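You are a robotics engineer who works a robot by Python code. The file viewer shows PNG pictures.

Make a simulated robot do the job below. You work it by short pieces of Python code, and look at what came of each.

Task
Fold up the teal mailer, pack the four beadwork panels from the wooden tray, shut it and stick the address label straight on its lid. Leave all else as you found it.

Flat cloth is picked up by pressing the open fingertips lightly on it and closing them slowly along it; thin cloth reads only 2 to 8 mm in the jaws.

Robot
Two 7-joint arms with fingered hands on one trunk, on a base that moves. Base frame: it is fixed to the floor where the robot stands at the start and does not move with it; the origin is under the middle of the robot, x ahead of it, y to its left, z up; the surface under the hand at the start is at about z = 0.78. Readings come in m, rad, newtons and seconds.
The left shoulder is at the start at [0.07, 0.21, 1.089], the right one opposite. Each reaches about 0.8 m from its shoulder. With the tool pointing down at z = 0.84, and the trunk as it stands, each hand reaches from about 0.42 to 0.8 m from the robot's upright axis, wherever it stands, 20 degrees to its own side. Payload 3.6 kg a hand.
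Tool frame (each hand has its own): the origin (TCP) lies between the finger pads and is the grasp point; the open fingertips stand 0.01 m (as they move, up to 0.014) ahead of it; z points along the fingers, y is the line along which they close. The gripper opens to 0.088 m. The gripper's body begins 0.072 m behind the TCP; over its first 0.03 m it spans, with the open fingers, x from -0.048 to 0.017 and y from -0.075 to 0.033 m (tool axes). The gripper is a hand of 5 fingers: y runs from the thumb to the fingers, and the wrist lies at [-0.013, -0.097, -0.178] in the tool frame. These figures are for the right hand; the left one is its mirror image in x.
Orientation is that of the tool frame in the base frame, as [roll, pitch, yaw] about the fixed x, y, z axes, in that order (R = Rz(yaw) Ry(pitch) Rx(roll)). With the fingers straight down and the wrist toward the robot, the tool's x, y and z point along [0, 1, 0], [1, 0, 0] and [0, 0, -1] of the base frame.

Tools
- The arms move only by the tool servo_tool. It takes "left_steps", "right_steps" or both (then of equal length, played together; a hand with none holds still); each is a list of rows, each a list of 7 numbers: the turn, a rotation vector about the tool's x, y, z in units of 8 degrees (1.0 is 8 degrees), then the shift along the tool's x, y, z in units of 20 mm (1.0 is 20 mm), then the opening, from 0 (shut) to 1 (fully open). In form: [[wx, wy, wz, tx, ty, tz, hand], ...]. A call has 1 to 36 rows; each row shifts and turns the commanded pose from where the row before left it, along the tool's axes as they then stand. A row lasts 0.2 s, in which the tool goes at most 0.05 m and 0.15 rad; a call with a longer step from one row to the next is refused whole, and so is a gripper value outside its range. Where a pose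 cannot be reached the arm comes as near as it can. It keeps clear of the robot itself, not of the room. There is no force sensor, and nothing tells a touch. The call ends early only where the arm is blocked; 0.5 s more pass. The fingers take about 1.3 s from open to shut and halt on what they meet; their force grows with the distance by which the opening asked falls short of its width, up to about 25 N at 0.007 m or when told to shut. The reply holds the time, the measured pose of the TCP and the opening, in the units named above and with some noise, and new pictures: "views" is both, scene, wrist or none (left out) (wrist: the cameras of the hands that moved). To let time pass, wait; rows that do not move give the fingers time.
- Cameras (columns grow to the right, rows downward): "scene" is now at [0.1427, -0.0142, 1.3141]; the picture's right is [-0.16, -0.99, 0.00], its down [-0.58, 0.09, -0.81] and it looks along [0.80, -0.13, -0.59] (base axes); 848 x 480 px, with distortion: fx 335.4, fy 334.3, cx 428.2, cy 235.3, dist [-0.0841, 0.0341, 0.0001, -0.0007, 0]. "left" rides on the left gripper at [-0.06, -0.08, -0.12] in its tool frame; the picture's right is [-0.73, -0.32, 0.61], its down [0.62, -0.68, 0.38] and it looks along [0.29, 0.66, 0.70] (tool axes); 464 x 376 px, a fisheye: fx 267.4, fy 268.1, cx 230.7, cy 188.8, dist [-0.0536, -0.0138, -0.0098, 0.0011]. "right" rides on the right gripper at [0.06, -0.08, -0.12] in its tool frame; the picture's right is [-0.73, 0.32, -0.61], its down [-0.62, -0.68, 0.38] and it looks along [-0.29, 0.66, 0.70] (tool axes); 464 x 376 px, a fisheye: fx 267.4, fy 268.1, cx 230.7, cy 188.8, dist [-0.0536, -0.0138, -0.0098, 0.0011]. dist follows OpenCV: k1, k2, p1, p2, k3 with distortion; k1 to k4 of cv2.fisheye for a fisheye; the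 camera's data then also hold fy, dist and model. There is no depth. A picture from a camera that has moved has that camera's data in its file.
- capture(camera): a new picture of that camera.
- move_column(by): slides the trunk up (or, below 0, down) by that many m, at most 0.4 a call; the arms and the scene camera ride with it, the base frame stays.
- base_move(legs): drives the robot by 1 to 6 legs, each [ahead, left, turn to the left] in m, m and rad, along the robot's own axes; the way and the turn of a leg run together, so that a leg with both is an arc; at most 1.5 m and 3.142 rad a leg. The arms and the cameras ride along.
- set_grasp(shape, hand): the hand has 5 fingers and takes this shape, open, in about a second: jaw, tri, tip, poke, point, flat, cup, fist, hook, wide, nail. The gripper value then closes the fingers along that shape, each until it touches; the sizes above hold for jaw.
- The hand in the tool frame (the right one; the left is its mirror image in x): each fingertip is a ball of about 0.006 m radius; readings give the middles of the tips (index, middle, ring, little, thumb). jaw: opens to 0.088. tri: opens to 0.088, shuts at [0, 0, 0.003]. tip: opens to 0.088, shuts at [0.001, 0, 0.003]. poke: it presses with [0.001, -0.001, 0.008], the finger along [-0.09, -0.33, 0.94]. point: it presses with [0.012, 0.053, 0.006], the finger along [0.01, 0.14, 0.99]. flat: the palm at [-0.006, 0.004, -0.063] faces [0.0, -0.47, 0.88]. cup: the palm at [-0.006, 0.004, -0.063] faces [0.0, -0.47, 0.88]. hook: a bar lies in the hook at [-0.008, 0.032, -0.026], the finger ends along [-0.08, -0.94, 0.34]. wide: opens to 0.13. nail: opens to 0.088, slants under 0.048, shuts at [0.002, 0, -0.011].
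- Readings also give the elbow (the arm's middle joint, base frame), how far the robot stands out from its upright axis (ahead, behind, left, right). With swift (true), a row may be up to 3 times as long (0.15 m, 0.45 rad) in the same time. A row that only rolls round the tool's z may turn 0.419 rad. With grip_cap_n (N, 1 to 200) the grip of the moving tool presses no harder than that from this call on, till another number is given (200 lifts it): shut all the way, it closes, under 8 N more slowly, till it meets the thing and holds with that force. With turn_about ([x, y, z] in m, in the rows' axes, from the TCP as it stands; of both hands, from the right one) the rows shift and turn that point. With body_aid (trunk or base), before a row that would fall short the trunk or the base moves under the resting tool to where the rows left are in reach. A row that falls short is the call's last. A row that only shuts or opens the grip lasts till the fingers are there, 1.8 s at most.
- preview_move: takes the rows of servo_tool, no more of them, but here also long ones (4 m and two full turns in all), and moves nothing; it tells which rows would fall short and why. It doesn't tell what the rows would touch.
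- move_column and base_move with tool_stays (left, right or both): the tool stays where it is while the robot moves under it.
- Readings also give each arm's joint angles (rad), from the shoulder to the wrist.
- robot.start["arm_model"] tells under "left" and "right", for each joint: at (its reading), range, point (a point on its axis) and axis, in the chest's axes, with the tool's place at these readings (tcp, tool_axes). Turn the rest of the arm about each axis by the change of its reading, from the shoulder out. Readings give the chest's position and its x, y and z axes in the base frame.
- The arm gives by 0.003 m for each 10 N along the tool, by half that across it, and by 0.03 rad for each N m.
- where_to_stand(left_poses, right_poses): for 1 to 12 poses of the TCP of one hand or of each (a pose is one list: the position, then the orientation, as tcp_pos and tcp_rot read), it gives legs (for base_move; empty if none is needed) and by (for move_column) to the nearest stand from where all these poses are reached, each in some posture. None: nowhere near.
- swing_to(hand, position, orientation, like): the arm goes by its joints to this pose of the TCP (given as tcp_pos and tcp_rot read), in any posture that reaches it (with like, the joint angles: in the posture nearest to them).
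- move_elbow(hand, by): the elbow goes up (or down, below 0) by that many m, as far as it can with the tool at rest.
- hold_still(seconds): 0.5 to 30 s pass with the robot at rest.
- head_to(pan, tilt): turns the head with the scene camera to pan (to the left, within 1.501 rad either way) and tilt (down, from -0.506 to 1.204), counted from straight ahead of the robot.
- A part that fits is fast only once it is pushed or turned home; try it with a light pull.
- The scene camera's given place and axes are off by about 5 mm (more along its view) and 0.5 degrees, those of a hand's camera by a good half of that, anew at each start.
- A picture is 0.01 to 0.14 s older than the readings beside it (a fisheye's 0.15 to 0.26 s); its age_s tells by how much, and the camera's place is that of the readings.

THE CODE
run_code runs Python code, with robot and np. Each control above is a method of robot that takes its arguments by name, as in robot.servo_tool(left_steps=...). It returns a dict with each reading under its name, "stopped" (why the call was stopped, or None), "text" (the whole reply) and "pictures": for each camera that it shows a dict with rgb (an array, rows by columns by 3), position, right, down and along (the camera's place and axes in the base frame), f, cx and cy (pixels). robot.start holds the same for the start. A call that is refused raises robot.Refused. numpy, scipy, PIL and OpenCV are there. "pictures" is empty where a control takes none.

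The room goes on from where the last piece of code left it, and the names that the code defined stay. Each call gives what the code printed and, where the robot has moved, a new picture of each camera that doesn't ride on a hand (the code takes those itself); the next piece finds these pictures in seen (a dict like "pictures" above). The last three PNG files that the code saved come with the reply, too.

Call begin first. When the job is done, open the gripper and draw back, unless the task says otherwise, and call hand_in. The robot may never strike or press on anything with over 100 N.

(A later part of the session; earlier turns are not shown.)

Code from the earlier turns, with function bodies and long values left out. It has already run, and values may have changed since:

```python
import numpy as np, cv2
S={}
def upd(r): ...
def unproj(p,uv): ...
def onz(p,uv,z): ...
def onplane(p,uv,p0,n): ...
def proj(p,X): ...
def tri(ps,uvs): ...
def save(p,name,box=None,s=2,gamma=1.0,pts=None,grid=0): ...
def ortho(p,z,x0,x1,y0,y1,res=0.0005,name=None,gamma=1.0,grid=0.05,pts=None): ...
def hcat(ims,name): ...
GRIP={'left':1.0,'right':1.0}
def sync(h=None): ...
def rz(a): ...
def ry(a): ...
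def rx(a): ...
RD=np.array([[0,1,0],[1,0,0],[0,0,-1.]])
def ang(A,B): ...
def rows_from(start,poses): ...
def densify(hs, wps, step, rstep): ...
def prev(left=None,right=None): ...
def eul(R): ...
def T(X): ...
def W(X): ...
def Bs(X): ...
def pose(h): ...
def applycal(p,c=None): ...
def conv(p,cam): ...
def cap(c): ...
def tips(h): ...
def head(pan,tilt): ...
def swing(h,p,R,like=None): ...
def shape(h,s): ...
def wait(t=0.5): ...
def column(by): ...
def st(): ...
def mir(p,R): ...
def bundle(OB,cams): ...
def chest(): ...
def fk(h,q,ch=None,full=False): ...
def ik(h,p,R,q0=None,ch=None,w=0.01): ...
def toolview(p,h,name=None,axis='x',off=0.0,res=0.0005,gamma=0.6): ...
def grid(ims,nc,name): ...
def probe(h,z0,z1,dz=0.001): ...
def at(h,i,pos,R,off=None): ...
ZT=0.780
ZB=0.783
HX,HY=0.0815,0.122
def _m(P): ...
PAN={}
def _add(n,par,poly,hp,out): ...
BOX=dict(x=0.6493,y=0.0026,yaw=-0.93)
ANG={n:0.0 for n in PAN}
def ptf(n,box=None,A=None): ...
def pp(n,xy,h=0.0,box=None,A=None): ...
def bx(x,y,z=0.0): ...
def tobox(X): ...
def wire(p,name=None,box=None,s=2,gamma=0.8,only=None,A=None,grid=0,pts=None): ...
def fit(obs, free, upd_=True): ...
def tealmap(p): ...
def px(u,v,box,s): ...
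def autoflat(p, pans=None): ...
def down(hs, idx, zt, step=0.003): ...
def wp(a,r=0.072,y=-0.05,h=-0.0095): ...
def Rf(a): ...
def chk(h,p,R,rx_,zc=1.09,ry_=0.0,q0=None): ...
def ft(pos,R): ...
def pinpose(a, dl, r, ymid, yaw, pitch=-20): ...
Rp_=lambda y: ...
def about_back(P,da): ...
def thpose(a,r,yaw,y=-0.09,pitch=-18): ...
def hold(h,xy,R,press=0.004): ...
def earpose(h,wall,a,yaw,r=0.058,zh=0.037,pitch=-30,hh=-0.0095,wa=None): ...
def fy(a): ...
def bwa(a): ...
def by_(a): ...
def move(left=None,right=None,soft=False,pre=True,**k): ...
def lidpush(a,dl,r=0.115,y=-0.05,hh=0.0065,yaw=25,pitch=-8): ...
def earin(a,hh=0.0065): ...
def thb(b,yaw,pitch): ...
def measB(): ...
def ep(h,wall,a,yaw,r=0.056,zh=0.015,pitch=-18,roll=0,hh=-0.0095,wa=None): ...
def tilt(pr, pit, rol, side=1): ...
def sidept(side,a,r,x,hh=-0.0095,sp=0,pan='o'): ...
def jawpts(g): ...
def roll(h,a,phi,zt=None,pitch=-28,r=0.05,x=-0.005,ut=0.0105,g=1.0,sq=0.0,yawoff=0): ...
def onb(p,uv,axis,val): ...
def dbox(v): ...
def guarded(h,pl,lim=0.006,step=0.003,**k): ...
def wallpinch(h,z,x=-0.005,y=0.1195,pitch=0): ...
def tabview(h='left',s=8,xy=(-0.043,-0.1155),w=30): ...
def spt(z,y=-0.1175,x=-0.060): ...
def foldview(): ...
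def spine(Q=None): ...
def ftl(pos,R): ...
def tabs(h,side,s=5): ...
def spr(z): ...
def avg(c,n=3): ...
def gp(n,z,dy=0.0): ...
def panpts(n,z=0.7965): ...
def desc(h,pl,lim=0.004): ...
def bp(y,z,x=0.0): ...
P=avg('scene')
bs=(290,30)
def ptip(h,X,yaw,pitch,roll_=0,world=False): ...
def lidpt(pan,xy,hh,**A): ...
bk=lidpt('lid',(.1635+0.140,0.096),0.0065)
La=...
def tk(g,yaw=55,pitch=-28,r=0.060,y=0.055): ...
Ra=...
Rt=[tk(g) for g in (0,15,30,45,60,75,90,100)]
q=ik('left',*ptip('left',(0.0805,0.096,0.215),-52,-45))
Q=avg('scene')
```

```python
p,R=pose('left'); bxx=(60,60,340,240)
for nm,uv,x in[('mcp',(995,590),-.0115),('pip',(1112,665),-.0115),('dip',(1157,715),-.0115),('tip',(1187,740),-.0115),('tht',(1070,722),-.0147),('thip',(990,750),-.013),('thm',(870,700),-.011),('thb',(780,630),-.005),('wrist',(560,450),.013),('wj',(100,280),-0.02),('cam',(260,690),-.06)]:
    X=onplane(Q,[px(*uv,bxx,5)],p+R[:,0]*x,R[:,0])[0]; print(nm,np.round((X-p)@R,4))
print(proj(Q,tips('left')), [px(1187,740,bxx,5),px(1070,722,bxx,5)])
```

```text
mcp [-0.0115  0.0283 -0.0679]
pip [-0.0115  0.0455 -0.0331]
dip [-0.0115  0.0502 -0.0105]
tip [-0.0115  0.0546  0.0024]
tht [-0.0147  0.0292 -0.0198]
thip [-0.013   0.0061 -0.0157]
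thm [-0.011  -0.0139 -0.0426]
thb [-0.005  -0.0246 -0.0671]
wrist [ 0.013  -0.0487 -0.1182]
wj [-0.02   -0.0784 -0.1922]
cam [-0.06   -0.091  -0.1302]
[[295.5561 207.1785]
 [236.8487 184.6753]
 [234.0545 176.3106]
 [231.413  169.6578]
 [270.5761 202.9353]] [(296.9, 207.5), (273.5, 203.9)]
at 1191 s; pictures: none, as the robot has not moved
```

```python
def chain(nm,pts,n=5):
    out=[]
    for a,b in zip(pts[:-1],pts[1:]):
        for t in np.linspace(0,1,n): out.append((nm,(1-t)*np.array(a)+t*np.array(b)))
    return out
HM=[('tip',np.array([.012,.054,0,.006]))]+chain('idx',[(.0115,.0515,-.007,.0062),(.0115,.050,-.012,.007),(.0115,.0445,-.034,.008),(.0115,.027,-.07,.009)])
HM+=chain('th',[(.015,.027,-.023,.006),(.013,.004,-.018,.008),(.011,-.016,-.044,.009),(.005,-.026,-.069,.015)])
for x in(-.007,-.022,-.038): HM+=chain('fg',[(x,.026,-.07,.009),(x,.021,-.027,.008),(x,-.003,-.031,.007),(x,-.007,-.048,.006)],4)
for x in(.004,-.014,-.032): HM+=chain('palm',[(x,.017,-.08,.016),(x,-.04,-.115,.018)])
HM+=chain('wr',[(-.013,-.055,-.13,.036),(-.013,-.095,-.18,.048)],3)+[('cam',np.array([.06,-.085,-.125,.026]))]
HMN=np.array([n for n,_ in HM]); HMP=np.array([v for _,v in HM])
def hpts(h,p,R):
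    X=HMP[:,:3].copy()
    if h=='left': X[:,0]*=-1
    return p+X@R.T
import cv2
def pdist(n,X,A=None):
    Rm,t=ptf(n,A=A); Lc=(X-t)@Rm; poly=PAN[n]['poly'][:,:2].astype(np.float32)
    d=np.array([max(0,-cv2.pointPolygonTest(poly*1000,(float(a*1000),float(b*1000)),True))/1000 for a,b,_ in Lc])
    return np.hypot(d,Lc[:,2]+0.0015)-0.0015
def clear(h,w,A=None,pans=('lid','tuck','dL','dR','F','B','oL','oR','iL','iR'),lim=0.008):
    X=hpts(h,w[0],w[1]); out={}
    for n in pans:
        d=pdist(n,X,A)-HMP[:,3]
        for g in set(HMN):
            m=d[HMN==g].min()
            if m<lim: out[n+':'+g]=round(m*1000,1)
    m=(X[:,2]-HMP[:,3]).min()-0.78
    if m<lim: out['table']=round(m*1000,1)
    return out
def hh_(wl,wr):
    a=hpts('left',wl[0],wl[1]); b=hpts('right',wr[0],wr[1])
    return round(1000*(np.linalg.norm(a[:,None]-b[None],axis=2)-HMP[:,3][:,None]-HMP[:,3][None]).min(),1)
print(np.round(tobox(pp('lid',(.3,0),0)),4),np.round(tobox(pp('lid',(.3,0),0.006)),4))
for z,y,yaw,pit,ro in[(0.215,.096,-52,-45,0),(0.21,.1,-60,-35,0),(0.205,.1,-60,-35,0),(0.205,.1,-60,-30,0),(0.205,.1,-55,-30,20),(0.205,.1,-55,-30,-20),(0.2,.1,-65,-30,0),(0.21,.1,-65,-40,0),(0.21,.1,-70,-40,0)]:
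    w=ptip('left',lidpt('lid',(.1635+z-.082,y),0.006),yaw,pit,ro,world=True)
    print(z,y,yaw,pit,ro,np.round(ik('left',*w)[0],2),clear('left',w,{'tuck':100}),hh_(w,tk(100)))
for g in(0,30,60,80,100): print(g,clear('right',tk(g),{'tuck':g}),np.round(ik('right',*tk(g))[0],2))
```

```text
[0.0868 0.     0.2183] [0.0809 0.     0.2186]
0.215 0.096 -52 -45 0 [ 1.11  1.2  -1.28  2.08  2.1  -0.13 -0.75] {'lid:tip': np.float64(0.3), 'lid:idx': np.float64(4.0), 'tuck:idx': np.float64(4.3), 'dL:fg': np.float64(-7.3)} 57.4
0.21 0.1 -60 -35 0 [ 1.29  1.16 -1.36  1.96  2.2  -0.44 -0.8 ] {'lid:tip': np.float64(0.5), 'lid:idx': np.float64(3.1), 'tuck:idx': np.float64(7.7), 'dL:fg': np.float64(-9.5), 'dL:tip': np.float64(7.8), 'dL:idx': np.float64(5.1)} 62.4
0.205 0.1 -60 -35 0 [ 1.28  1.16 -1.36  1.96  2.21 -0.43 -0.81] {'lid:tip': np.float64(0.5), 'lid:idx': np.float64(3.1), 'dL:fg': np.float64(-9.5), 'dL:tip': np.float64(7.8), 'dL:idx': np.float64(5.1)} 63.8
0.205 0.1 -60 -30 0 [ 1.4   1.15 -1.44  1.96  2.09 -0.49 -0.65] {'lid:tip': np.float64(0.6), 'lid:idx': np.float64(3.0), 'dL:fg': np.float64(-9.5), 'dL:tip': np.float64(7.7), 'dL:idx': np.float64(5.0)} 62.9
0.205 0.1 -55 -30 20 [ 1.29  1.08 -1.33  1.78  2.42 -0.71 -0.77] {'lid:tip': np.float64(0.9), 'lid:idx': np.float64(1.6), 'dL:fg': np.float64(-7.7), 'dL:tip': np.float64(7.9), 'dL:idx': np.float64(2.1)} 65.5
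0.205 0.1 -55 -30 -20 [ 1.11  1.18 -1.14  2.27  0.83 -0.57  0.33] {'lid:tip': np.float64(0.1), 'lid:idx': np.float64(4.8), 'tuck:idx': np.float64(1.9), 'dL:fg': np.float64(-0.1), 'dL:tip': np.float64(7.4), 'dL:idx': np.float64(8.0)} 51.9
0.2 0.1 -65 -30 0 [ 1.33  1.12 -1.37  1.88  2.22 -0.6  -0.84] {'lid:tip': np.float64(0.7), 'lid:idx': np.float64(2.6), 'dL:fg': np.float64(-8.0), 'dL:tip': np.float64(7.7), 'dL:idx': np.float64(4.3)} 65.6
0.21 0.1 -65 -40 0 [ 1.1   1.11 -1.17  1.87  2.42 -0.53 -1.09] {'lid:tip': np.float64(0.6), 'lid:idx': np.float64(2.8), 'dL:fg': np.float64(-8.1), 'dL:tip': np.float64(7.8), 'dL:idx': np.float64(4.4)} 63.7
0.21 0.1 -70 -40 0 [ 1.1   1.07 -1.15  1.78  2.48 -0.67 -1.18] {'lid:tip': np.float64(0.7), 'lid:idx': np.float64(2.4), 'dL:fg': np.float64(-7.3), 'dL:tip': np.float64(7.8), 'dL:idx': np.float64(3.5)} 63.7
0 {'tuck:fg': np.float64(-8.2), 'tuck:tip': np.float64(-0.0), 'tuck:idx': np.float64(-8.6), 'tuck:th': np.float64(7.7)} [ 1.86  0.79 -1.66  2.    1.28 -0.54  0.59]
30 {'tuck:fg': np.float64(-7.6), 'tuck:tip': np.float64(-0.4), 'tuck:idx': np.float64(-2.2), 'tuck:th': np.float64(1.8)} [ 1.82  0.83 -1.6   2.13  1.17 -0.61  0.71]
60 {'tuck:fg': np.float64(-8.5), 'tuck:tip': np.float64(-0.5), 'tuck:idx': np.float64(2.0), 'tuck:th': np.float64(-2.9)} [ 1.73  0.86 -1.53  2.24  1.04 -0.68  0.81]
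80 {'tuck:fg': np.float64(-4.3), 'tuck:tip': np.float64(-0.5), 'tuck:idx': np.float64(3.6), 'tuck:th': np.float64(-0.6)} [ 1.65  0.87 -1.49  2.29  0.95 -0.71  0.85]
100 {'tuck:fg': np.float64(-1.2), 'tuck:tip': np.float64(-0.3), 'tuck:idx': np.float64(4.8), 'tuck:th': np.float64(4.2)} [ 1.55  0.88 -1.47  2.32  0.86 -0.72  0.86]
at 1191 s; pictures: none, as the robot has not moved
```

```python
import itertools,time
def mclear(h,w,A,pans,skip=('tip',),idxoff=0.004):
    X=hpts(h,w[0],w[1]); m=1
    for n in pans:
        d=pdist(n,X,A)-HMP[:,3]
        d=d+np.where(HMN=='idx',idxoff,0)
        m=min(m,d[HMN!='tip'].min())
    return m
t0=time.time(); res=[]
for z,y in[(0.21,0.095),(0.205,0.09)]:
  for yaw,pit,ro in itertools.product((-20,-30,-40,-50),(-20,-28,-35,-42),(-30,-15,0,15)):
    w=ptip('left',lidpt('lid',(.1635+z-.082,y),0.006),yaw,pit,ro,world=True)
    c=min(mclear('left',w,{'tuck':100},('lid','tuck','dL')),mclear('left',w,{'tuck':85},('tuck',)))
    if c>0.001: res.append((c,z,y,yaw,pit,ro,w))
res.sort(key=lambda r:-r[0])
for r in res[:14]:
    q,e=ik('left',*r[-1]); print(np.round(r[:-1],4),np.round(q,2),round(e,4))
print(time.time()-t0)
for j in robot.start['arm_model']['left']['joints'] if 'joints' in robot.start['arm_model']['left'] else []: print(j)
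```

```text
[  0.0067   0.205    0.09   -20.     -42.      15.    ] [ 0.27  0.7  -0.34  2.35  0.58 -0.79  0.49] 0.0003
[  0.0065   0.21     0.095  -20.     -42.      15.    ] [ 0.28  0.72 -0.33  2.35  0.6  -0.79  0.5 ] 0.0003
[  0.0034   0.21     0.095  -20.     -35.      15.    ] [ 0.62  1.01 -0.68  2.36  0.58 -0.77  0.88] 0.0003
[  0.0027   0.205    0.09   -20.     -35.      15.    ] [ 0.58  0.97 -0.66  2.36  0.57 -0.79  0.86] 0.0003
[  0.0027   0.21     0.095  -30.     -42.       0.    ] [ 0.37  0.82 -0.44  2.37  0.5  -0.8   0.51] 0.0003
[  0.0023   0.205    0.09   -30.     -42.       0.    ] [ 0.36  0.79 -0.44  2.37  0.48 -0.8   0.5 ] 0.0003
[  0.001   0.21    0.095 -30.    -28.     15.   ] [ 1.17  1.18 -1.19  2.23  1.05 -0.55  0.69] 0.0003
[  0.001   0.205   0.09  -30.    -28.     15.   ] [ 1.13  1.16 -1.16  2.23  1.02 -0.56  0.71] 0.0003
[  0.001   0.21    0.095 -40.    -42.    -15.   ] [ 0.4   0.85 -0.49  2.39  0.4  -0.8   0.43] 0.0003
2.0000410079956055
at 1191 s; pictures: none, as the robot has not moved
```

```python
print(chest())
def tk(g,yaw=55,pitch=-28,ro=0,r=0.066,y=0.075): return ptip('right',lidpt('tuck',(.3225+r,y),-0.009,tuck=g),yaw,pitch,ro,world=True)
wl=ptip('left',lidpt('lid',(.1635+.21-.082,.085),0.006),-20,-42,15,world=True)
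for g in(0,25,50,75,100):
    res=[]
    for yaw,pit,ro in itertools.product((50,65,80,95),(-30,-15,0,10),(-30,-15,0,15,30)):
        w=tk(g,yaw,pit,ro)
        c=mclear('right',w,{'tuck':g},('tuck',))
        if c>0.002: res.append((c,yaw,pit,ro,w))
    res.sort(key=lambda r:-r[0]); print('g',g,len(res))
    for r in res[:9]:
        q,e=ik('right',*r[-1]); print('  ',np.round(r[:-1],4),np.round(q,2),round(e,4),hh_(wl,r[-1]))
```

```text
(array([ 0.1229, -0.0047,  1.0892]), array([[ 0.9999,  0.009 ,  0.0018],
       [-0.009 ,  0.9999, -0.0002],
       [-0.0019,  0.0001,  1.    ]]))
g 0 14
   [  0.0066  95.     -30.      30.    ] [ 1.65  0.31 -1.56  0.88  2.85 -1.4  -1.  ] 0.2295 79.2
   [  0.0065  95.     -15.      30.    ] [ 1.83  0.29 -1.78  0.9   2.85 -1.4  -0.9 ] 0.313 79.2
   [ 0.0063 95.      0.     30.    ] [ 2.    0.23 -1.97  0.93  2.85 -1.4  -0.8 ] 0.4438 79.2
   [ 0.0062 95.     10.     30.    ] [ 2.1   0.17 -2.1   0.94  2.85 -1.4  -0.75] 0.5537 79.3
   [ 0.0048 95.      0.     15.    ] [ 2.07  0.17 -2.06  0.88  2.85 -1.4  -0.96] 0.1323 79.0
   [ 0.0047 95.     10.     15.    ] [ 2.16  0.1  -2.18  0.89  2.85 -1.4  -0.91] 0.2525 79.0
   [  0.0045  95.     -30.      15.    ] [ 1.64  0.36 -1.46  0.97  2.68 -1.31 -1.05] 0.0003 79.0
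   [  0.0041  95.     -15.      15.    ] [ 1.85  0.27 -1.73  0.87  2.74 -1.4  -0.99] 0.0006 79.0
   [ 0.0037 65.     10.     15.    ] [ 2.07  0.31 -1.8   1.18  2.36 -1.28 -0.16] 0.0002 78.9
g 25 29
   [ 0.0085 95.     10.     30.    ] [ 2.12  0.2  -2.08  1.04  2.85 -1.4  -0.71] 0.4321 69.3
   [ 0.0084 95.      0.     30.    ] [ 2.01  0.26 -1.96  1.02  2.85 -1.4  -0.76] 0.316 69.2
   [  0.0082  95.     -15.      30.    ] [ 1.84  0.32 -1.77  1.    2.85 -1.4  -0.87] 0.178 69.2
   [ 0.0081 80.     10.     30.    ] [ 2.12  0.22 -2.06  1.03  2.85 -1.4  -0.5 ] 0.1041 69.1
   [ 0.0073 95.     10.     15.    ] [ 2.2   0.13 -2.16  0.99  2.85 -1.4  -0.87] 0.1352 69.0
   [ 0.0072 95.      0.     15.    ] [ 2.09  0.2  -2.04  0.98  2.85 -1.4  -0.92] 0.0077 68.9
   [ 0.0069 80.     10.     15.    ] [ 2.04  0.28 -1.75  1.13  2.42 -1.4  -0.41] 0.0002 68.9
   [ 0.0065 65.     10.     15.    ] [ 2.12  0.37 -1.81  1.35  2.36 -1.22 -0.08] 0.0001 68.8
   [ 0.0061 50.     10.     15.    ] [ 2.21  0.42 -1.88  1.53  2.28 -1.07  0.27] 0.0001 68.7
g 50 48
   [ 0.0099 95.     10.     30.    ] [ 2.12  0.22 -2.07  1.11  2.85 -1.4  -0.69] 0.2913 54.4
   [ 0.0097 95.      0.     30.    ] [ 2.01  0.28 -1.96  1.1   2.85 -1.4  -0.75] 0.1745 54.3
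   [ 0.0096 80.     10.     30.    ] [ 2.05  0.29 -1.91  1.15  2.7  -1.4  -0.39] 0.0004 54.2
   [ 0.0092 95.     10.     15.    ] [ 2.19  0.16 -2.13  1.08  2.83 -1.4  -0.83] 0.0009 54.1
   [ 0.0092 65.     10.     30.    ] [ 2.03  0.44 -1.79  1.41  2.51 -1.2  -0.02] 0.0001 54.0
   [ 0.009 95.     0.    15.   ] [ 1.92  0.34 -1.67  1.18  2.48 -1.39 -0.69] 0.0002 54.0
   [ 0.0089 80.     10.     15.    ] [ 2.05  0.35 -1.76  1.31  2.41 -1.32 -0.33] 0.0001 53.9
   [ 0.0087 50.     10.     30.    ] [ 2.14  0.52 -1.87  1.63  2.42 -0.98  0.3 ] 0.0001 53.8
   [ 0.0086 65.     10.     15.    ] [ 2.14  0.43 -1.83  1.51  2.34 -1.14 -0.01] 0.0001 53.8
g 75 52
   [ 0.0101 95.     10.     30.    ] [ 2.1   0.22 -2.08  1.16  2.85 -1.4  -0.69] 0.1553 38.9
   [ 0.0101 95.     10.     15.    ] [ 2.    0.29 -1.77  1.24  2.46 -1.4  -0.6 ] 0.0002 38.7
   [ 0.01 80.   10.   15.  ] [ 2.04  0.4  -1.78  1.45  2.38 -1.23 -0.29] 0.0001 38.5
   [ 0.01 80.   10.   30.  ] [ 1.95  0.37 -1.76  1.3   2.53 -1.36 -0.28] 0.0001 38.7
   [ 0.0099 65.     10.     15.    ] [ 2.13  0.46 -1.85  1.63  2.31 -1.06  0.04] 0.0001 38.2
   [ 0.0098 65.     10.     30.    ] [ 2.03  0.49 -1.81  1.54  2.48 -1.12  0.01] 0.0001 38.4
   [ 0.0098 95.      0.     30.    ] [ 1.99  0.28 -1.97  1.14  2.85 -1.4  -0.76] 0.0439 38.9
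   [ 0.0098 95.      0.     15.    ] [ 1.91  0.39 -1.69  1.33  2.46 -1.3  -0.65] 0.0002 38.6
   [ 0.0097 50.     10.     15.    ] [ 2.24  0.48 -1.93  1.78  2.21 -0.93  0.41] 0.0001 38.0
g 100 45
   [ 0.0103 50.     10.      0.    ] [ 2.29  0.42 -1.95  1.9   1.93 -0.93  0.57] 0.0001 28.5
   [ 0.0102 65.     10.      0.    ] [ 2.21  0.45 -1.9   1.81  2.04 -0.96  0.17] 0.0001 28.8
   [ 0.0102 80.     10.      0.    ] [ 2.11  0.44 -1.84  1.69  2.15 -1.04 -0.21] 0.0001 29.0
   [ 0.0101 95.     10.      0.    ] [ 2.03  0.4  -1.77  1.55  2.23 -1.16 -0.56] 0.0001 29.3
   [  0.0101  50.      10.     -15.    ] [ 2.32  0.34 -1.91  1.96  1.72 -1.05  0.66] 0.0001 28.6
   [  0.0101  65.      10.     -15.    ] [ 2.27  0.41 -1.9   1.93  1.78 -0.97  0.31] 0.0001 28.8
   [  0.01  80.    10.   -15.  ] [ 2.2   0.45 -1.87  1.86  1.89 -0.94 -0.09] 0.0001 29.0
   [ 0.01 50.   10.   15.  ] [ 2.22  0.49 -1.96  1.85  2.14 -0.86  0.46] 0.0001 28.5
   [  0.01  95.    10.   -15.  ] [ 2.11  0.46 -1.81  1.76  2.02 -0.98 -0.49] 0.0001 29.1
at 1191 s; pictures: none, as the robot has not moved
```

```python
def lb(y,z,hh,yaw=-20,pit=-42,ro=15,**A): return ptip('left',lidpt('lid',(.1635+z-.082,y),hh,**A),yaw,pit,ro,world=True)
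La=[ptip('left',(-0.02,0.19,0.21),-40,-10,5),ptip('left',(0.01,0.12,0.21),-22,-25,15),lb(.085,.21,0.045),lb(.085,.21,0.012)]
def tkk(g,**k): return tk(g,65,10-g*0.1,15,**k)
w0=tkk(-8)
Ra=[ptip('right',(-0.03,-0.22,0.29),60,0,5),ptip('right',(0.03,-0.06,0.36),65,10,15),(w0[0]+[0,0,0.05],w0[1]),w0]
Rt=[tkk(g) for g in range(0,101,10)]
def ikpath(h,ws,dz=0,dx=0,n=3):
    c=chest(); ch=(c[0]+[dx,0,dz],c[1]); q=np.array(S[h+'_joint angles']); prevw=pose(h)
    from scipy.spatial.transform import Rotation as Ro, Slerp
    for w in ws:
        sl=Slerp([0,1],Ro.from_matrix([prevw[1],w[1]])); m6=-9
        for t in np.linspace(0,1,n+1)[1:]:
            q,e=ik(h,(1-t)*np.array(prevw[0])+t*np.array(w[0]),sl(t).as_matrix(),q0=q,ch=ch); m6=max(m6,q[5])
        print(h,np.round(q,2),round(e,4),'max j6',round(m6,2)); prevw=w
ikpath('left',La); ikpath('right',Ra+Rt[::3])
print(prev(left=La)); print(prev(right=Ra+Rt))
for w in La: print(clear('left',w))
for w in Ra: print(clear('right',w))
for g,w in zip(range(0,101,10),Rt): print(g,clear('right',w,{'tuck':g},lim=0.005),clear('left',La[-1],{'tuck':g},lim=0.005),hh_(La[-1],w))
```

```text
left [ 1.67  1.56 -1.48  2.36  1.74 -0.88  0.08] 0.0 max j6 -0.88
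left [ 1.59  1.4  -1.63  2.5   0.86 -0.59  1.06] 0.107 max j6 -0.59
left [ 1.33  1.23 -1.63  2.5  -0.14 -0.68  1.73] 0.0001 max j6 -0.55
left [ 1.35  1.17 -1.63  2.38 -0.11 -0.62  1.73] 0.0 max j6 -0.62
right [ 2.36  1.46 -1.87  2.04  2.17 -1.38 -0.31] 0.0 max j6 -1.13
right [ 2.3   0.74 -1.85  1.55  2.44 -1.4  -0.16] 0.0 max j6 -1.35
right [ 2.17  0.2  -1.89  0.96  2.53 -1.4  -0.26] 0.0001 max j6 -1.38
right [ 2.12  0.26 -1.93  1.11  2.49 -1.27 -0.24] 0.0 max j6 -1.27
right [ 2.14  0.29 -1.92  1.18  2.49 -1.23 -0.22] 0.0 max j6 -1.23
right [ 2.19  0.4  -1.93  1.44  2.47 -1.09 -0.14] 0.0 max j6 -1.09
right [ 2.21  0.49 -1.95  1.65  2.42 -0.93 -0.07] 0.0 max j6 -0.93
right [ 2.19  0.55 -1.99  1.8   2.36 -0.77 -0.04] 0.0 max j6 -0.77
left hand would fall short: row 2, 3 (row 2: joint 4 at its end (1 is at the shoulder); short by 0.02 m and 0.087 rad; another posture of the arm reaches the last pose; with body_aid the robot looks for a place from which the rows are in reach)
left fingertips at the last pose, as now bent (base frame): [[0.649, -0.204, 0.991], [0.615, -0.134, 0.982], [0.622, -0.123, 0.981], [0.627, -0.114, 0.982], [0.624, -0.179, 0.99]]
{'stopped': None, 'text': 'left hand would fall short: row 2, 3 (row 2: joint 4 at its end (1 is at the shoulder); short by 0.02 m and 0.087 rad; another posture of the arm reaches the last pose; with body_aid the robot looks for a place from which the rows are in reach)\nleft fingertips at the last pose, as now bent (base frame): [[0.649, -0.204, 0.991], [0.615, -0.134, 0.982], [0.622, -0.123, 0.981], [0.627, -0.114, 0.982], [0.624, -0.179, 0.99]]', 'left hand would fall short': 'row 2, 3 (row 2: joint 4 at its end (1 is at the shoulder); short by 0.02 m and 0.087 rad; another posture of the arm reaches the last pose; with body_aid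 the robot looks for a place from which the rows are in reach)', 'left fingertips at the last pose, as now bent (base frame)': [[0.649, -0.204, 0.991], [0.615, -0.134, 0.982], [0.622, -0.123, 0.981], [0.627, -0.114, 0.982], [0.624, -0.179, 0.99]], 'pictures': {}}
every row is in reach
right fingertips at the last pose, as now bent (base frame): [[0.595, -0.194, 1.025], [0.574, -0.259, 1.063], [0.581, -0.271, 1.063], [0.588, -0.278, 1.062], [0.577, -0.215, 1.048]]
{'stopped': None, 'text': 'every row is in reach\nright fingertips at the last pose, as now bent (base frame): [[0.595, -0.194, 1.025], [0.574, -0.259, 1.063], [0.581, -0.271, 1.063], [0.588, -0.278, 1.062], [0.577, -0.215, 1.048]]', 'every row is in reach': '', 'right fingertips at the last pose, as now bent (base frame)': [[0.595, -0.194, 1.025], [0.574, -0.259, 1.063], [0.581, -0.271, 1.063], [0.588, -0.278, 1.062], [0.577, -0.215, 1.048]], 'pictures': {}}
{}
{}
{}
{'lid:tip': np.float64(5.9)}
{}
{}
{}
{'tuck:tip': np.float64(8.0), 'tuck:th': np.float64(1.4)}
0 {'tuck:tip': np.float64(-1.1), 'tuck:idx': np.float64(-0.3)} {} 81.5
10 {'tuck:tip': np.float64(-1.2), 'tuck:idx': np.float64(0.9)} {} 77.2
20 {'tuck:tip': np.float64(-1.3), 'tuck:idx': np.float64(1.9)} {} 72.3
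30 {'tuck:tip': np.float64(-1.3), 'tuck:idx': np.float64(2.8)} {} 67.0
40 {'tuck:tip': np.float64(-1.3), 'tuck:idx': np.float64(3.7)} {} 60.7
50 {'tuck:tip': np.float64(-1.3), 'tuck:idx': np.float64(4.4)} {} 54.0
60 {'tuck:tip': np.float64(-1.2), 'tuck:idx': np.float64(5.0)} {} 46.8
70 {'tuck:tip': np.float64(-1.1)} {} 39.9
80 {'tuck:tip': np.float64(-0.9)} {} 33.7
90 {'tuck:tip': np.float64(-0.8)} {'tuck:idx': np.float64(1.6)} 28.9
100 {'tuck:tip': np.float64(-0.6)} {'tuck:idx': np.float64(-4.5)} 26.0
at 1191 s; pictures: scene
```

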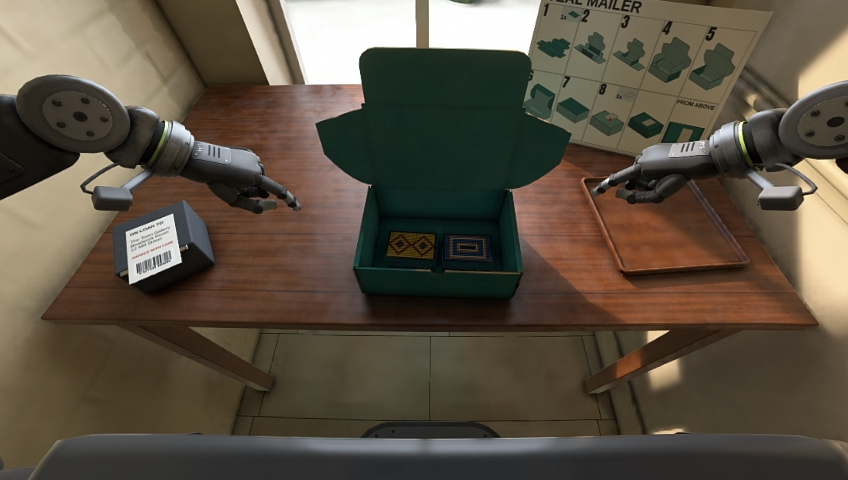

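```python
La=[ptip('left',(0.02,0.20,0.205),-45,-10,5),ptip('left',(0.035,0.13,0.205),-28,-28,15),lb(.093,.205,0.03),lb(.093,.205,0.012)]
for dx,dz in[(-0.05,0.06),(-0.04,0.10)]:
    print(dx,dz); ikpath('left',La,dz,dx); ikpath('right',Ra+Rt[::5],dz,dx)
for w in La: print(clear('left',w))
print(clear('left',lb(.093,.205,0.006),{'tuck':100}))
```

```text
-0.05 0.06
left [ 1.53  1.31 -1.58  1.97  1.84 -0.75 -0.29] 0.0 max j6 -0.75
left [ 1.12  1.26 -1.37  2.16  0.91 -0.33  0.71] 0.0003 max j6 -0.33
left [ 0.54  0.99 -0.87  2.17  0.1  -0.45  1.15] 0.0001 max j6 -0.36
left [ 0.6   0.96 -0.9   2.11  0.13 -0.42  1.12] 0.0 max j6 -0.42
right [ 2.22  1.39 -1.97  1.96  2.11 -1.19 -0.44] 0.0 max j6 -0.92
right [ 2.15  0.68 -1.88  1.45  2.38 -1.32 -0.28] 0.0 max j6 -1.2
right [ 2.02  0.09 -1.95  0.71  2.52 -1.4  -0.41] 0.0002 max j6 -1.32
right [ 1.97  0.15 -1.97  0.86  2.49 -1.27 -0.4 ] 0.0 max j6 -1.27
right [ 1.99  0.19 -1.97  0.96  2.49 -1.22 -0.37] 0.0 max j6 -1.22
right [ 2.06  0.39 -2.    1.42  2.44 -0.94 -0.24] 0.0 max j6 -0.94
right [ 2.01  0.48 -2.06  1.65  2.36 -0.68 -0.22] 0.0 max j6 -0.68
-0.04 0.1
left [ 1.45  1.33 -1.62  1.99  1.79 -0.65 -0.32] 0.0 max j6 -0.65
left [ 0.88  1.24 -1.23  2.15  0.75 -0.29  0.75] 0.0003 max j6 -0.29
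left [ 0.33  0.9  -0.73  2.13  0.08 -0.38  1.01] 0.0 max j6 -0.33
left [ 0.4   0.88 -0.77  2.07  0.11 -0.36  0.99] 0.0 max j6 -0.36
right [ 2.16  1.44 -2.01  2.03  2.05 -1.12 -0.46] 0.0 max j6 -0.83
right [ 2.11  0.74 -1.9   1.58  2.33 -1.23 -0.25] 0.0 max j6 -1.11
right [ 1.95  0.2  -1.85  0.93  2.38 -1.29 -0.33] 0.0001 max j6 -1.22
right [ 1.89  0.23 -1.88  1.02  2.34 -1.18 -0.33] 0.0 max j6 -1.18
right [ 1.9   0.26 -1.89  1.1   2.34 -1.15 -0.3 ] 0.0 max j6 -1.15
right [ 1.95  0.44 -1.92  1.52  2.27 -0.89 -0.15] 0.0 max j6 -0.89
right [ 1.88  0.52 -1.99  1.71  2.16 -0.65 -0.11] 0.0 max j6 -0.65
{}
{}
{}
{'lid:tip': np.float64(5.9)}
{'lid:tip': np.float64(-0.1), 'lid:idx': np.float64(5.0), 'tuck:idx': np.float64(4.3)}
at 1191 s; pictures: none, as the robot has not moved
```

```python
r=upd(robot.base_move(legs=[[-0.03,0,0]],tool_stays='both')); sync(); print(r.get('stopped') if r else None)
column(0.04); sync(); st(); print(chest())
La=[ptip('left',(0.02,0.21,0.205),-40,-5,0),ptip('left',(0.035,0.14,0.205),-20,-22,10),lb(.093,.205,0.03),lb(.093,.205,0.012)]
ikpath('left',La); prev(left=La); prev(right=Ra+Rt)
for w in La: print(clear('left',w))
```

```text
None
None [0.1098, -0.1102, 1.1277]
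left [0.5396 0.2394 0.9712] q [1.618, 1.311, -1.555, 1.983, 1.962, -1.079, -0.625] elb [0.2737 0.4925 1.1318] w 0.0807
right [ 0.548  -0.3027  0.9691] q [2.115, 1.381, -2.115, 1.951, 1.97, -0.949, -0.532] elb [ 0.2358 -0.5121  1.157 ] w 0.0
(array([ 0.093 , -0.0033,  1.1277]), array([[ 0.9999,  0.009 ,  0.0021],
       [-0.009 ,  0.9999, -0.0001],
       [-0.0021,  0.0001,  1.    ]]))
left [ 1.64  1.37 -1.57  2.13  1.61 -0.89  0.02] 0.0 max j6 -0.89
left [ 1.37  1.29 -1.51  2.38  0.69 -0.69  1.1 ] 0.0001 max j6 -0.67
left [ 0.91  1.13 -1.27  2.28 -0.16 -0.52  1.58] 0.0001 max j6 -0.52
left [ 0.94  1.09 -1.28  2.21 -0.13 -0.49  1.56] 0.0 max j6 -0.49
every row is in reach
left fingertips at the last pose, as now bent (base frame): [[0.65, -0.197, 0.987], [0.616, -0.127, 0.978], [0.623, -0.115, 0.977], [0.629, -0.106, 0.977], [0.625, -0.172, 0.986]]
every row is in reach
right fingertips at the last pose, as now bent (base frame): [[0.593, -0.194, 1.024], [0.576, -0.258, 1.065], [0.584, -0.269, 1.067], [0.591, -0.276, 1.068], [0.577, -0.215, 1.047]]
{}
{}
{}
{'lid:tip': np.float64(5.9)}
at 1193 s; pictures: scene
```

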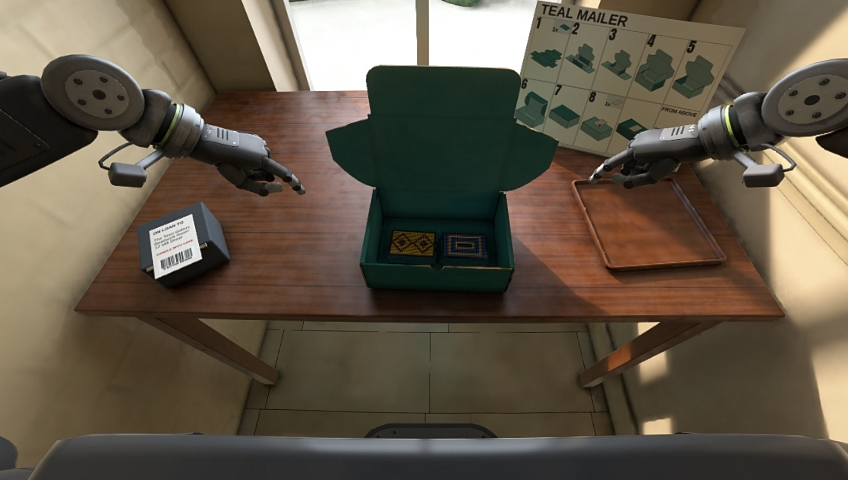

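```python
move(left=La[:3],step=0.025)
move(right=Ra[:3],step=0.025)
Q=avg('scene'); a=wire(Q,'a.png',box=(200,0,680,320),s=3)
Q1=cap('left'); Q2=cap('right'); hcat([wire(Q1,s=2),wire(Q2,s=2)],'b.png')
```

```text
left t=1195.9 [0.587  0.0929 0.9501] err mm [-1.5 -1.2 -0.3] deg [-0.2  0.2 -0.3] w 0.0807
right t=1201.0 [ 0.6547 -0.002   1.1451] err mm [0.  1.3 1.8] deg [-0.2 -0.  -0. ] w 0.0
at 1201 s; pictures: scene, a.png, b.png
```

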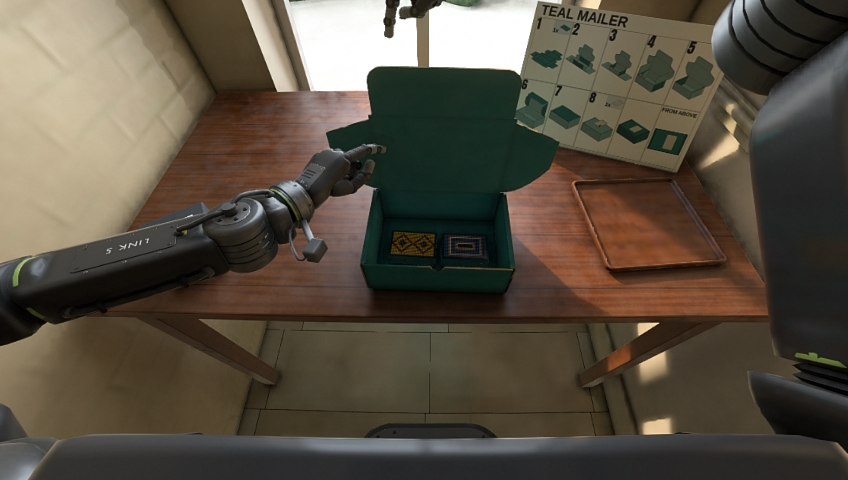

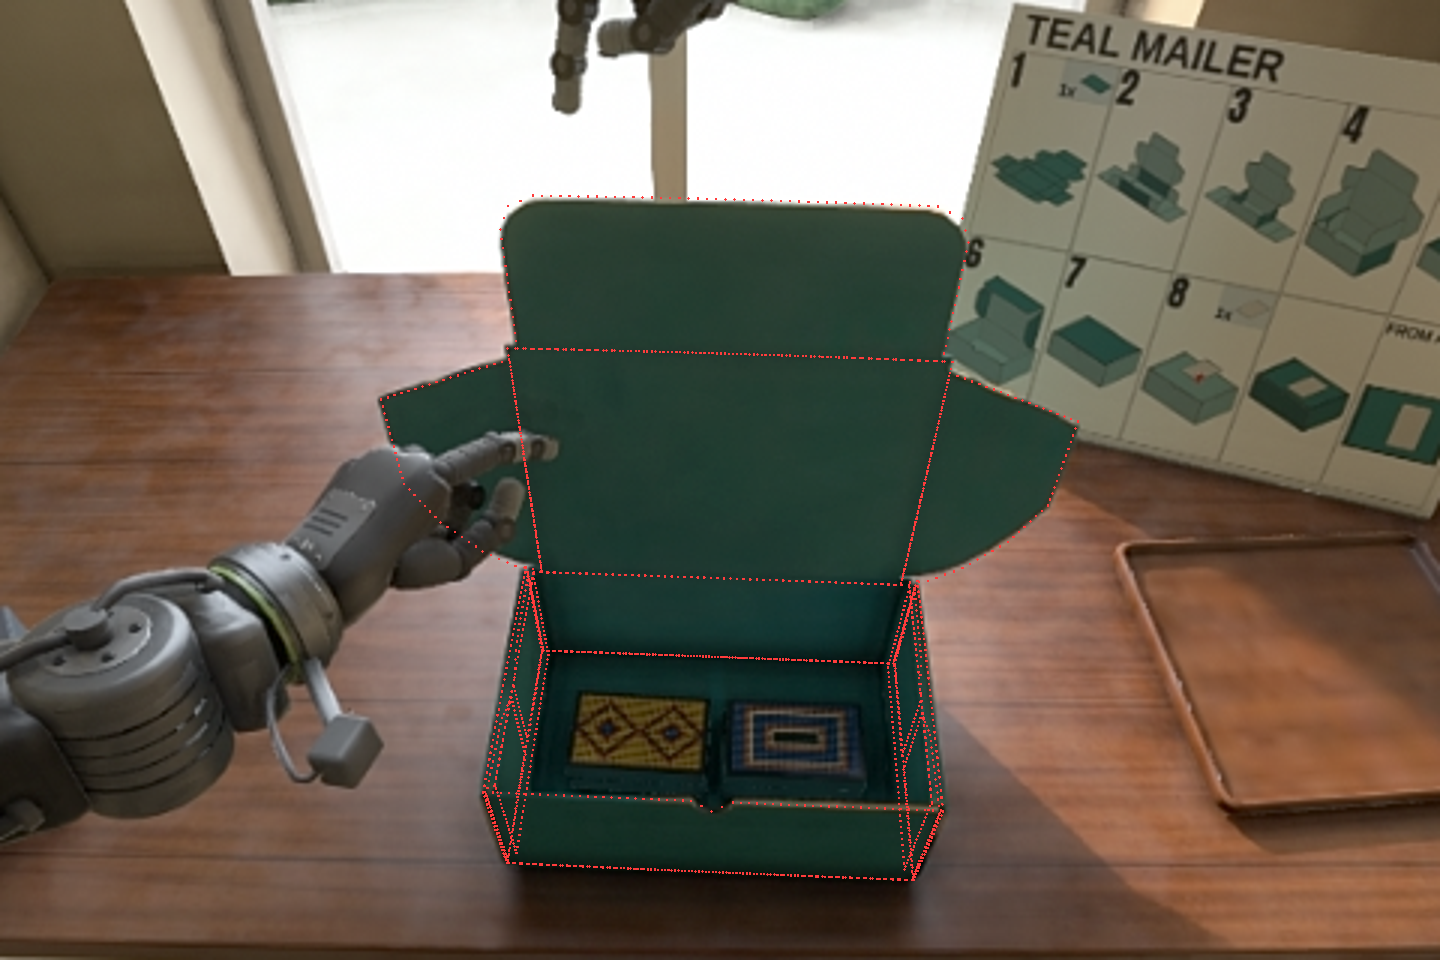

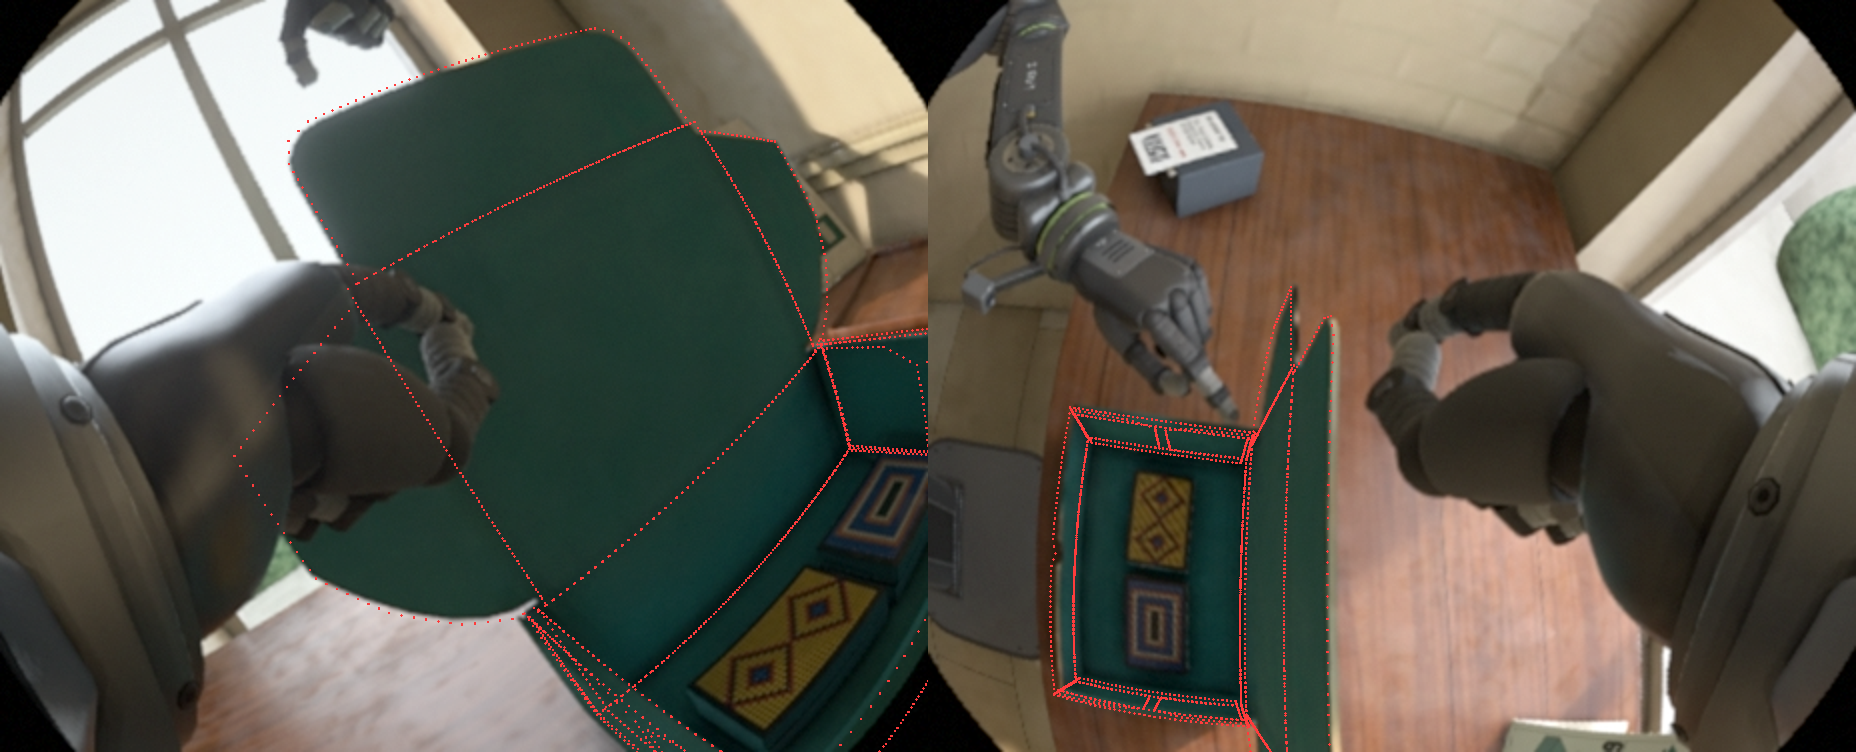

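```python
def look(box=(200,0,680,320),A=None,s=3,hands=True):
    global Q,Q1,Q2
    Q=avg('scene',2); wire(Q,'a.png',box=box,s=s,A=A)
    if hands:
        Q1=cap('left'); Q2=cap('right'); hcat([wire(Q1,s=2,A=A),wire(Q2,s=2,A=A)],'b.png')
move(left=[lb(.093,.205,0.008)],right=[(Ra[3][0]+[0.003,0,0],Ra[3][1])],step=0.01)
move(right=[tkk(g) for g in range(0,51,5)],step=0.005)
print(tobox(tips('left')[0]),tobox(tips('right')[0]))
look(A={'tuck':50})
```

```text
left t=1203.5 [0.6106 0.0923 0.9484] err mm [ 0.2 -0.6 -0.9] deg [-0.3  0.1 -0.4] w 0.0807
right t=1203.5 [ 0.6556 -0.0021  1.0926] err mm [-2.1  1.2 -0.7] deg [-0.2 -0.  -0. ] w 0.0
right t=1208.6 [0.5898 0.0014 1.077 ] err mm [-1.3  1.6  0.8] deg [-0.2  0.1 -0.2] w 0.0
[0.0762 0.0914 0.2015] [0.0418 0.0763 0.292 ]
at 1209 s; pictures: scene, a.png, b.png
```

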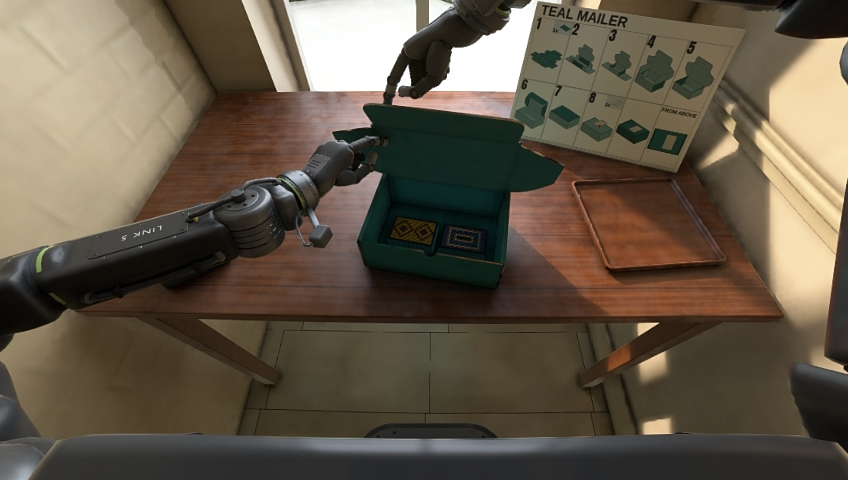

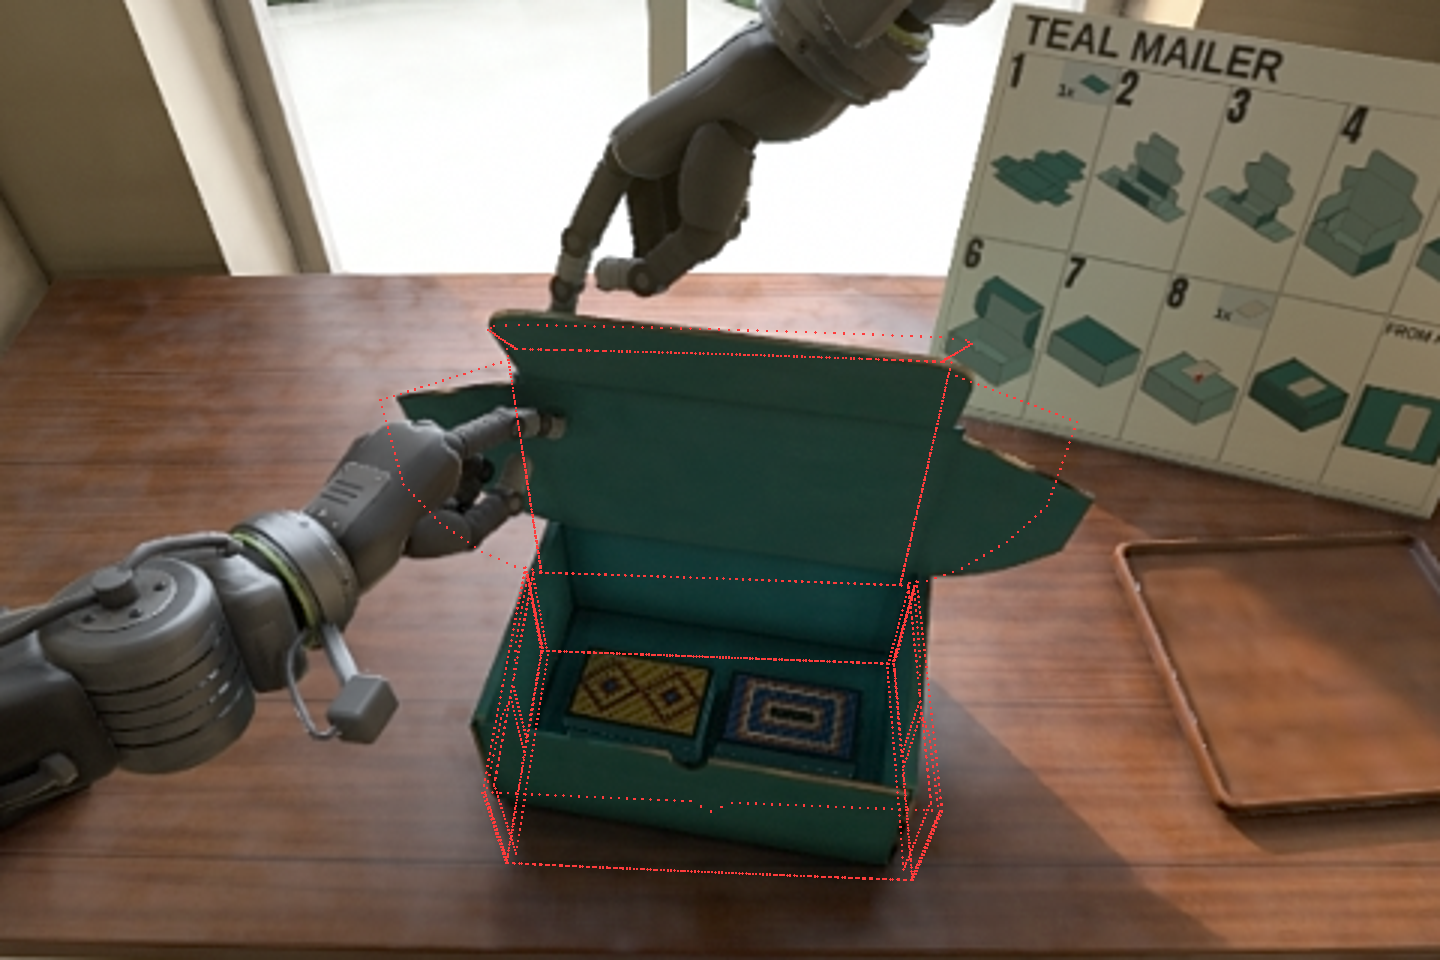

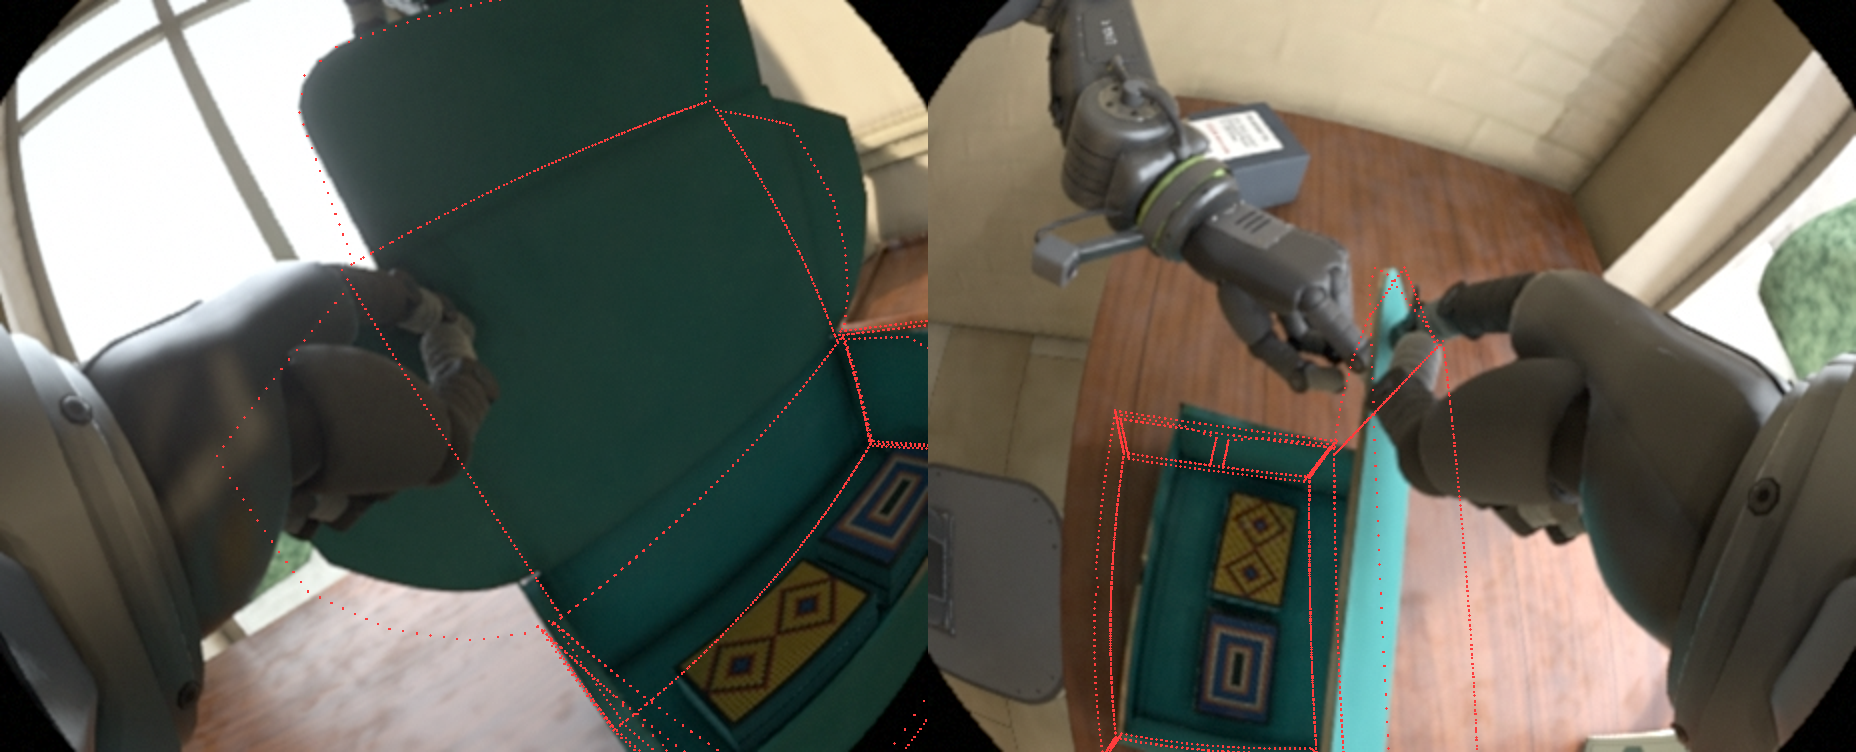

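```python
from scipy.optimize import minimize
from scipy import ndimage as ndi
from PIL import Image
def dens(poly,n=6):
    P=np.vstack([poly,poly[:1]]); return np.vstack([P[i]+(P[i+1]-P[i])*t for i in range(len(poly)) for t in np.linspace(0,1,n,endpoint=False)])
DP={n:dens(PAN[n]['poly']) for n in('base','F','B','lid','tuck','dL','dR','oL','oR','sL','sR')}
def teal(p):
    im=cv2.GaussianBlur(p['rgb'].astype(np.float32),(0,0),0.6); r,g,b=im[...,0],im[...,1],im[...,2]
    m=((g-r)/(g+r+8)>0.10)&(g>b-12)
    return m
def occ(p):
    H,Wd=p['rgb'].shape[:2]; m=np.zeros((H,Wd),np.uint8)
    for h in('left','right'):
        po,R=pose(h); X=hpts(h,po,R); rr=HMP[:,3]+0.004
        wr=po+R@np.array([0.013 if h=='left' else -0.013,-.097,-.185]); el=np.array(S[h+'_elbow']) if False else None
        for Xi,r in zip(X,rr):
            d=np.linalg.norm(Xi-p['position']); 
            if d<r+0.005 or (Xi-p['position'])@p['along']<0.2*d: continue
            u=proj(p,[Xi])[0]; cv2.circle(m,(int(u[0]),int(u[1])),int(p['f']*r/np.sqrt(d*d-r*r)*1.1+1),1,-1)
    return m>0
def rend(p,box,A,sc=2):
    H,Wd=p['rgb'].shape[:2]; m=np.zeros((H*sc,Wd*sc),np.uint8)
    for n,P in DP.items():
        Rm,t=ptf(n,box=box,A=A)
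        for hh in(0,-0.003):
            X=(P+[0,0,hh])@Rm.T+t; u=proj(p,X)
            cv2.fillPoly(m,[np.round(((u+.5)*sc-.5)*16).astype(np.int32)],255,cv2.LINE_8,4)
    return cv2.resize(m,(Wd,H),interpolation=cv2.INTER_AREA)/255.
def sfit(ps,free,init={},upd_=True):
    data=[]
    for p in ps:
        m=teal(p); m=ndi.binary_opening(m,iterations=1); lab,n=ndi.label(m); 
        m=ndi.binary_fill_holes(ndi.binary_closing(m,iterations=2)); data.append((p,m,~occ(p)))
    st0={**BOX,**ANG,**init}; scl={k:(0.003 if k in'xy' else 1.0 if k=='yaw' else 3.0) for k in free}
    def un(v):
        s=dict(st0)
        for k,x in zip(free,v): s[k]=st0[k]+x*scl[k]
        return {k:s[k] for k in('x','y','yaw')},{k:s[k] for k in ANG}
    def c(v):
        b,A=un(v); return sum(np.abs(rend(p,b,A)-m)[ok].sum()*(3 if p['rgb'].shape[1]>600 else 1) for p,m,ok in data)
    v=np.zeros(len(free))
    for stp in(3,1):
        r=minimize(c,v,method='Nelder-Mead',options=dict(initial_simplex=np.vstack([v,v+stp*np.eye(len(v))]),maxfev=220,xatol=0.05,fatol=1)); v=r.x
    b,A=un(v); print({k:round({**b,**A}[k],4) for k in free},round(r.fun))
    if upd_: BOX.update(b); ANG.update(A)
    return data
t0=time.time()
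data=sfit([Q,Q1,Q2],['x','y','yaw','lid','tuck'],init=dict(x=0.585,y=-0.018,yaw=-11,lid=15,tuck=35))
print(time.time()-t0)
wire(Q,'a.png',box=(200,0,680,320),s=3); hcat([wire(Q1,s=2),wire(Q2,s=2)],'b.png')
Image.fromarray(np.hstack([np.pad((m*150+(~ok)*100).astype(np.uint8),((0,480-m.shape[0]),(0,0))) for p,m,ok in data])).save('c.png')
```

```text
{'x': np.float64(0.5867), 'y': np.float64(-0.0211), 'yaw': np.float64(-12.1005), 'lid': np.float64(17.234), 'tuck': np.float64(17.5141)} 14770
4.560827970504761
at 1209 s; pictures: a.png, b.png, c.png
```

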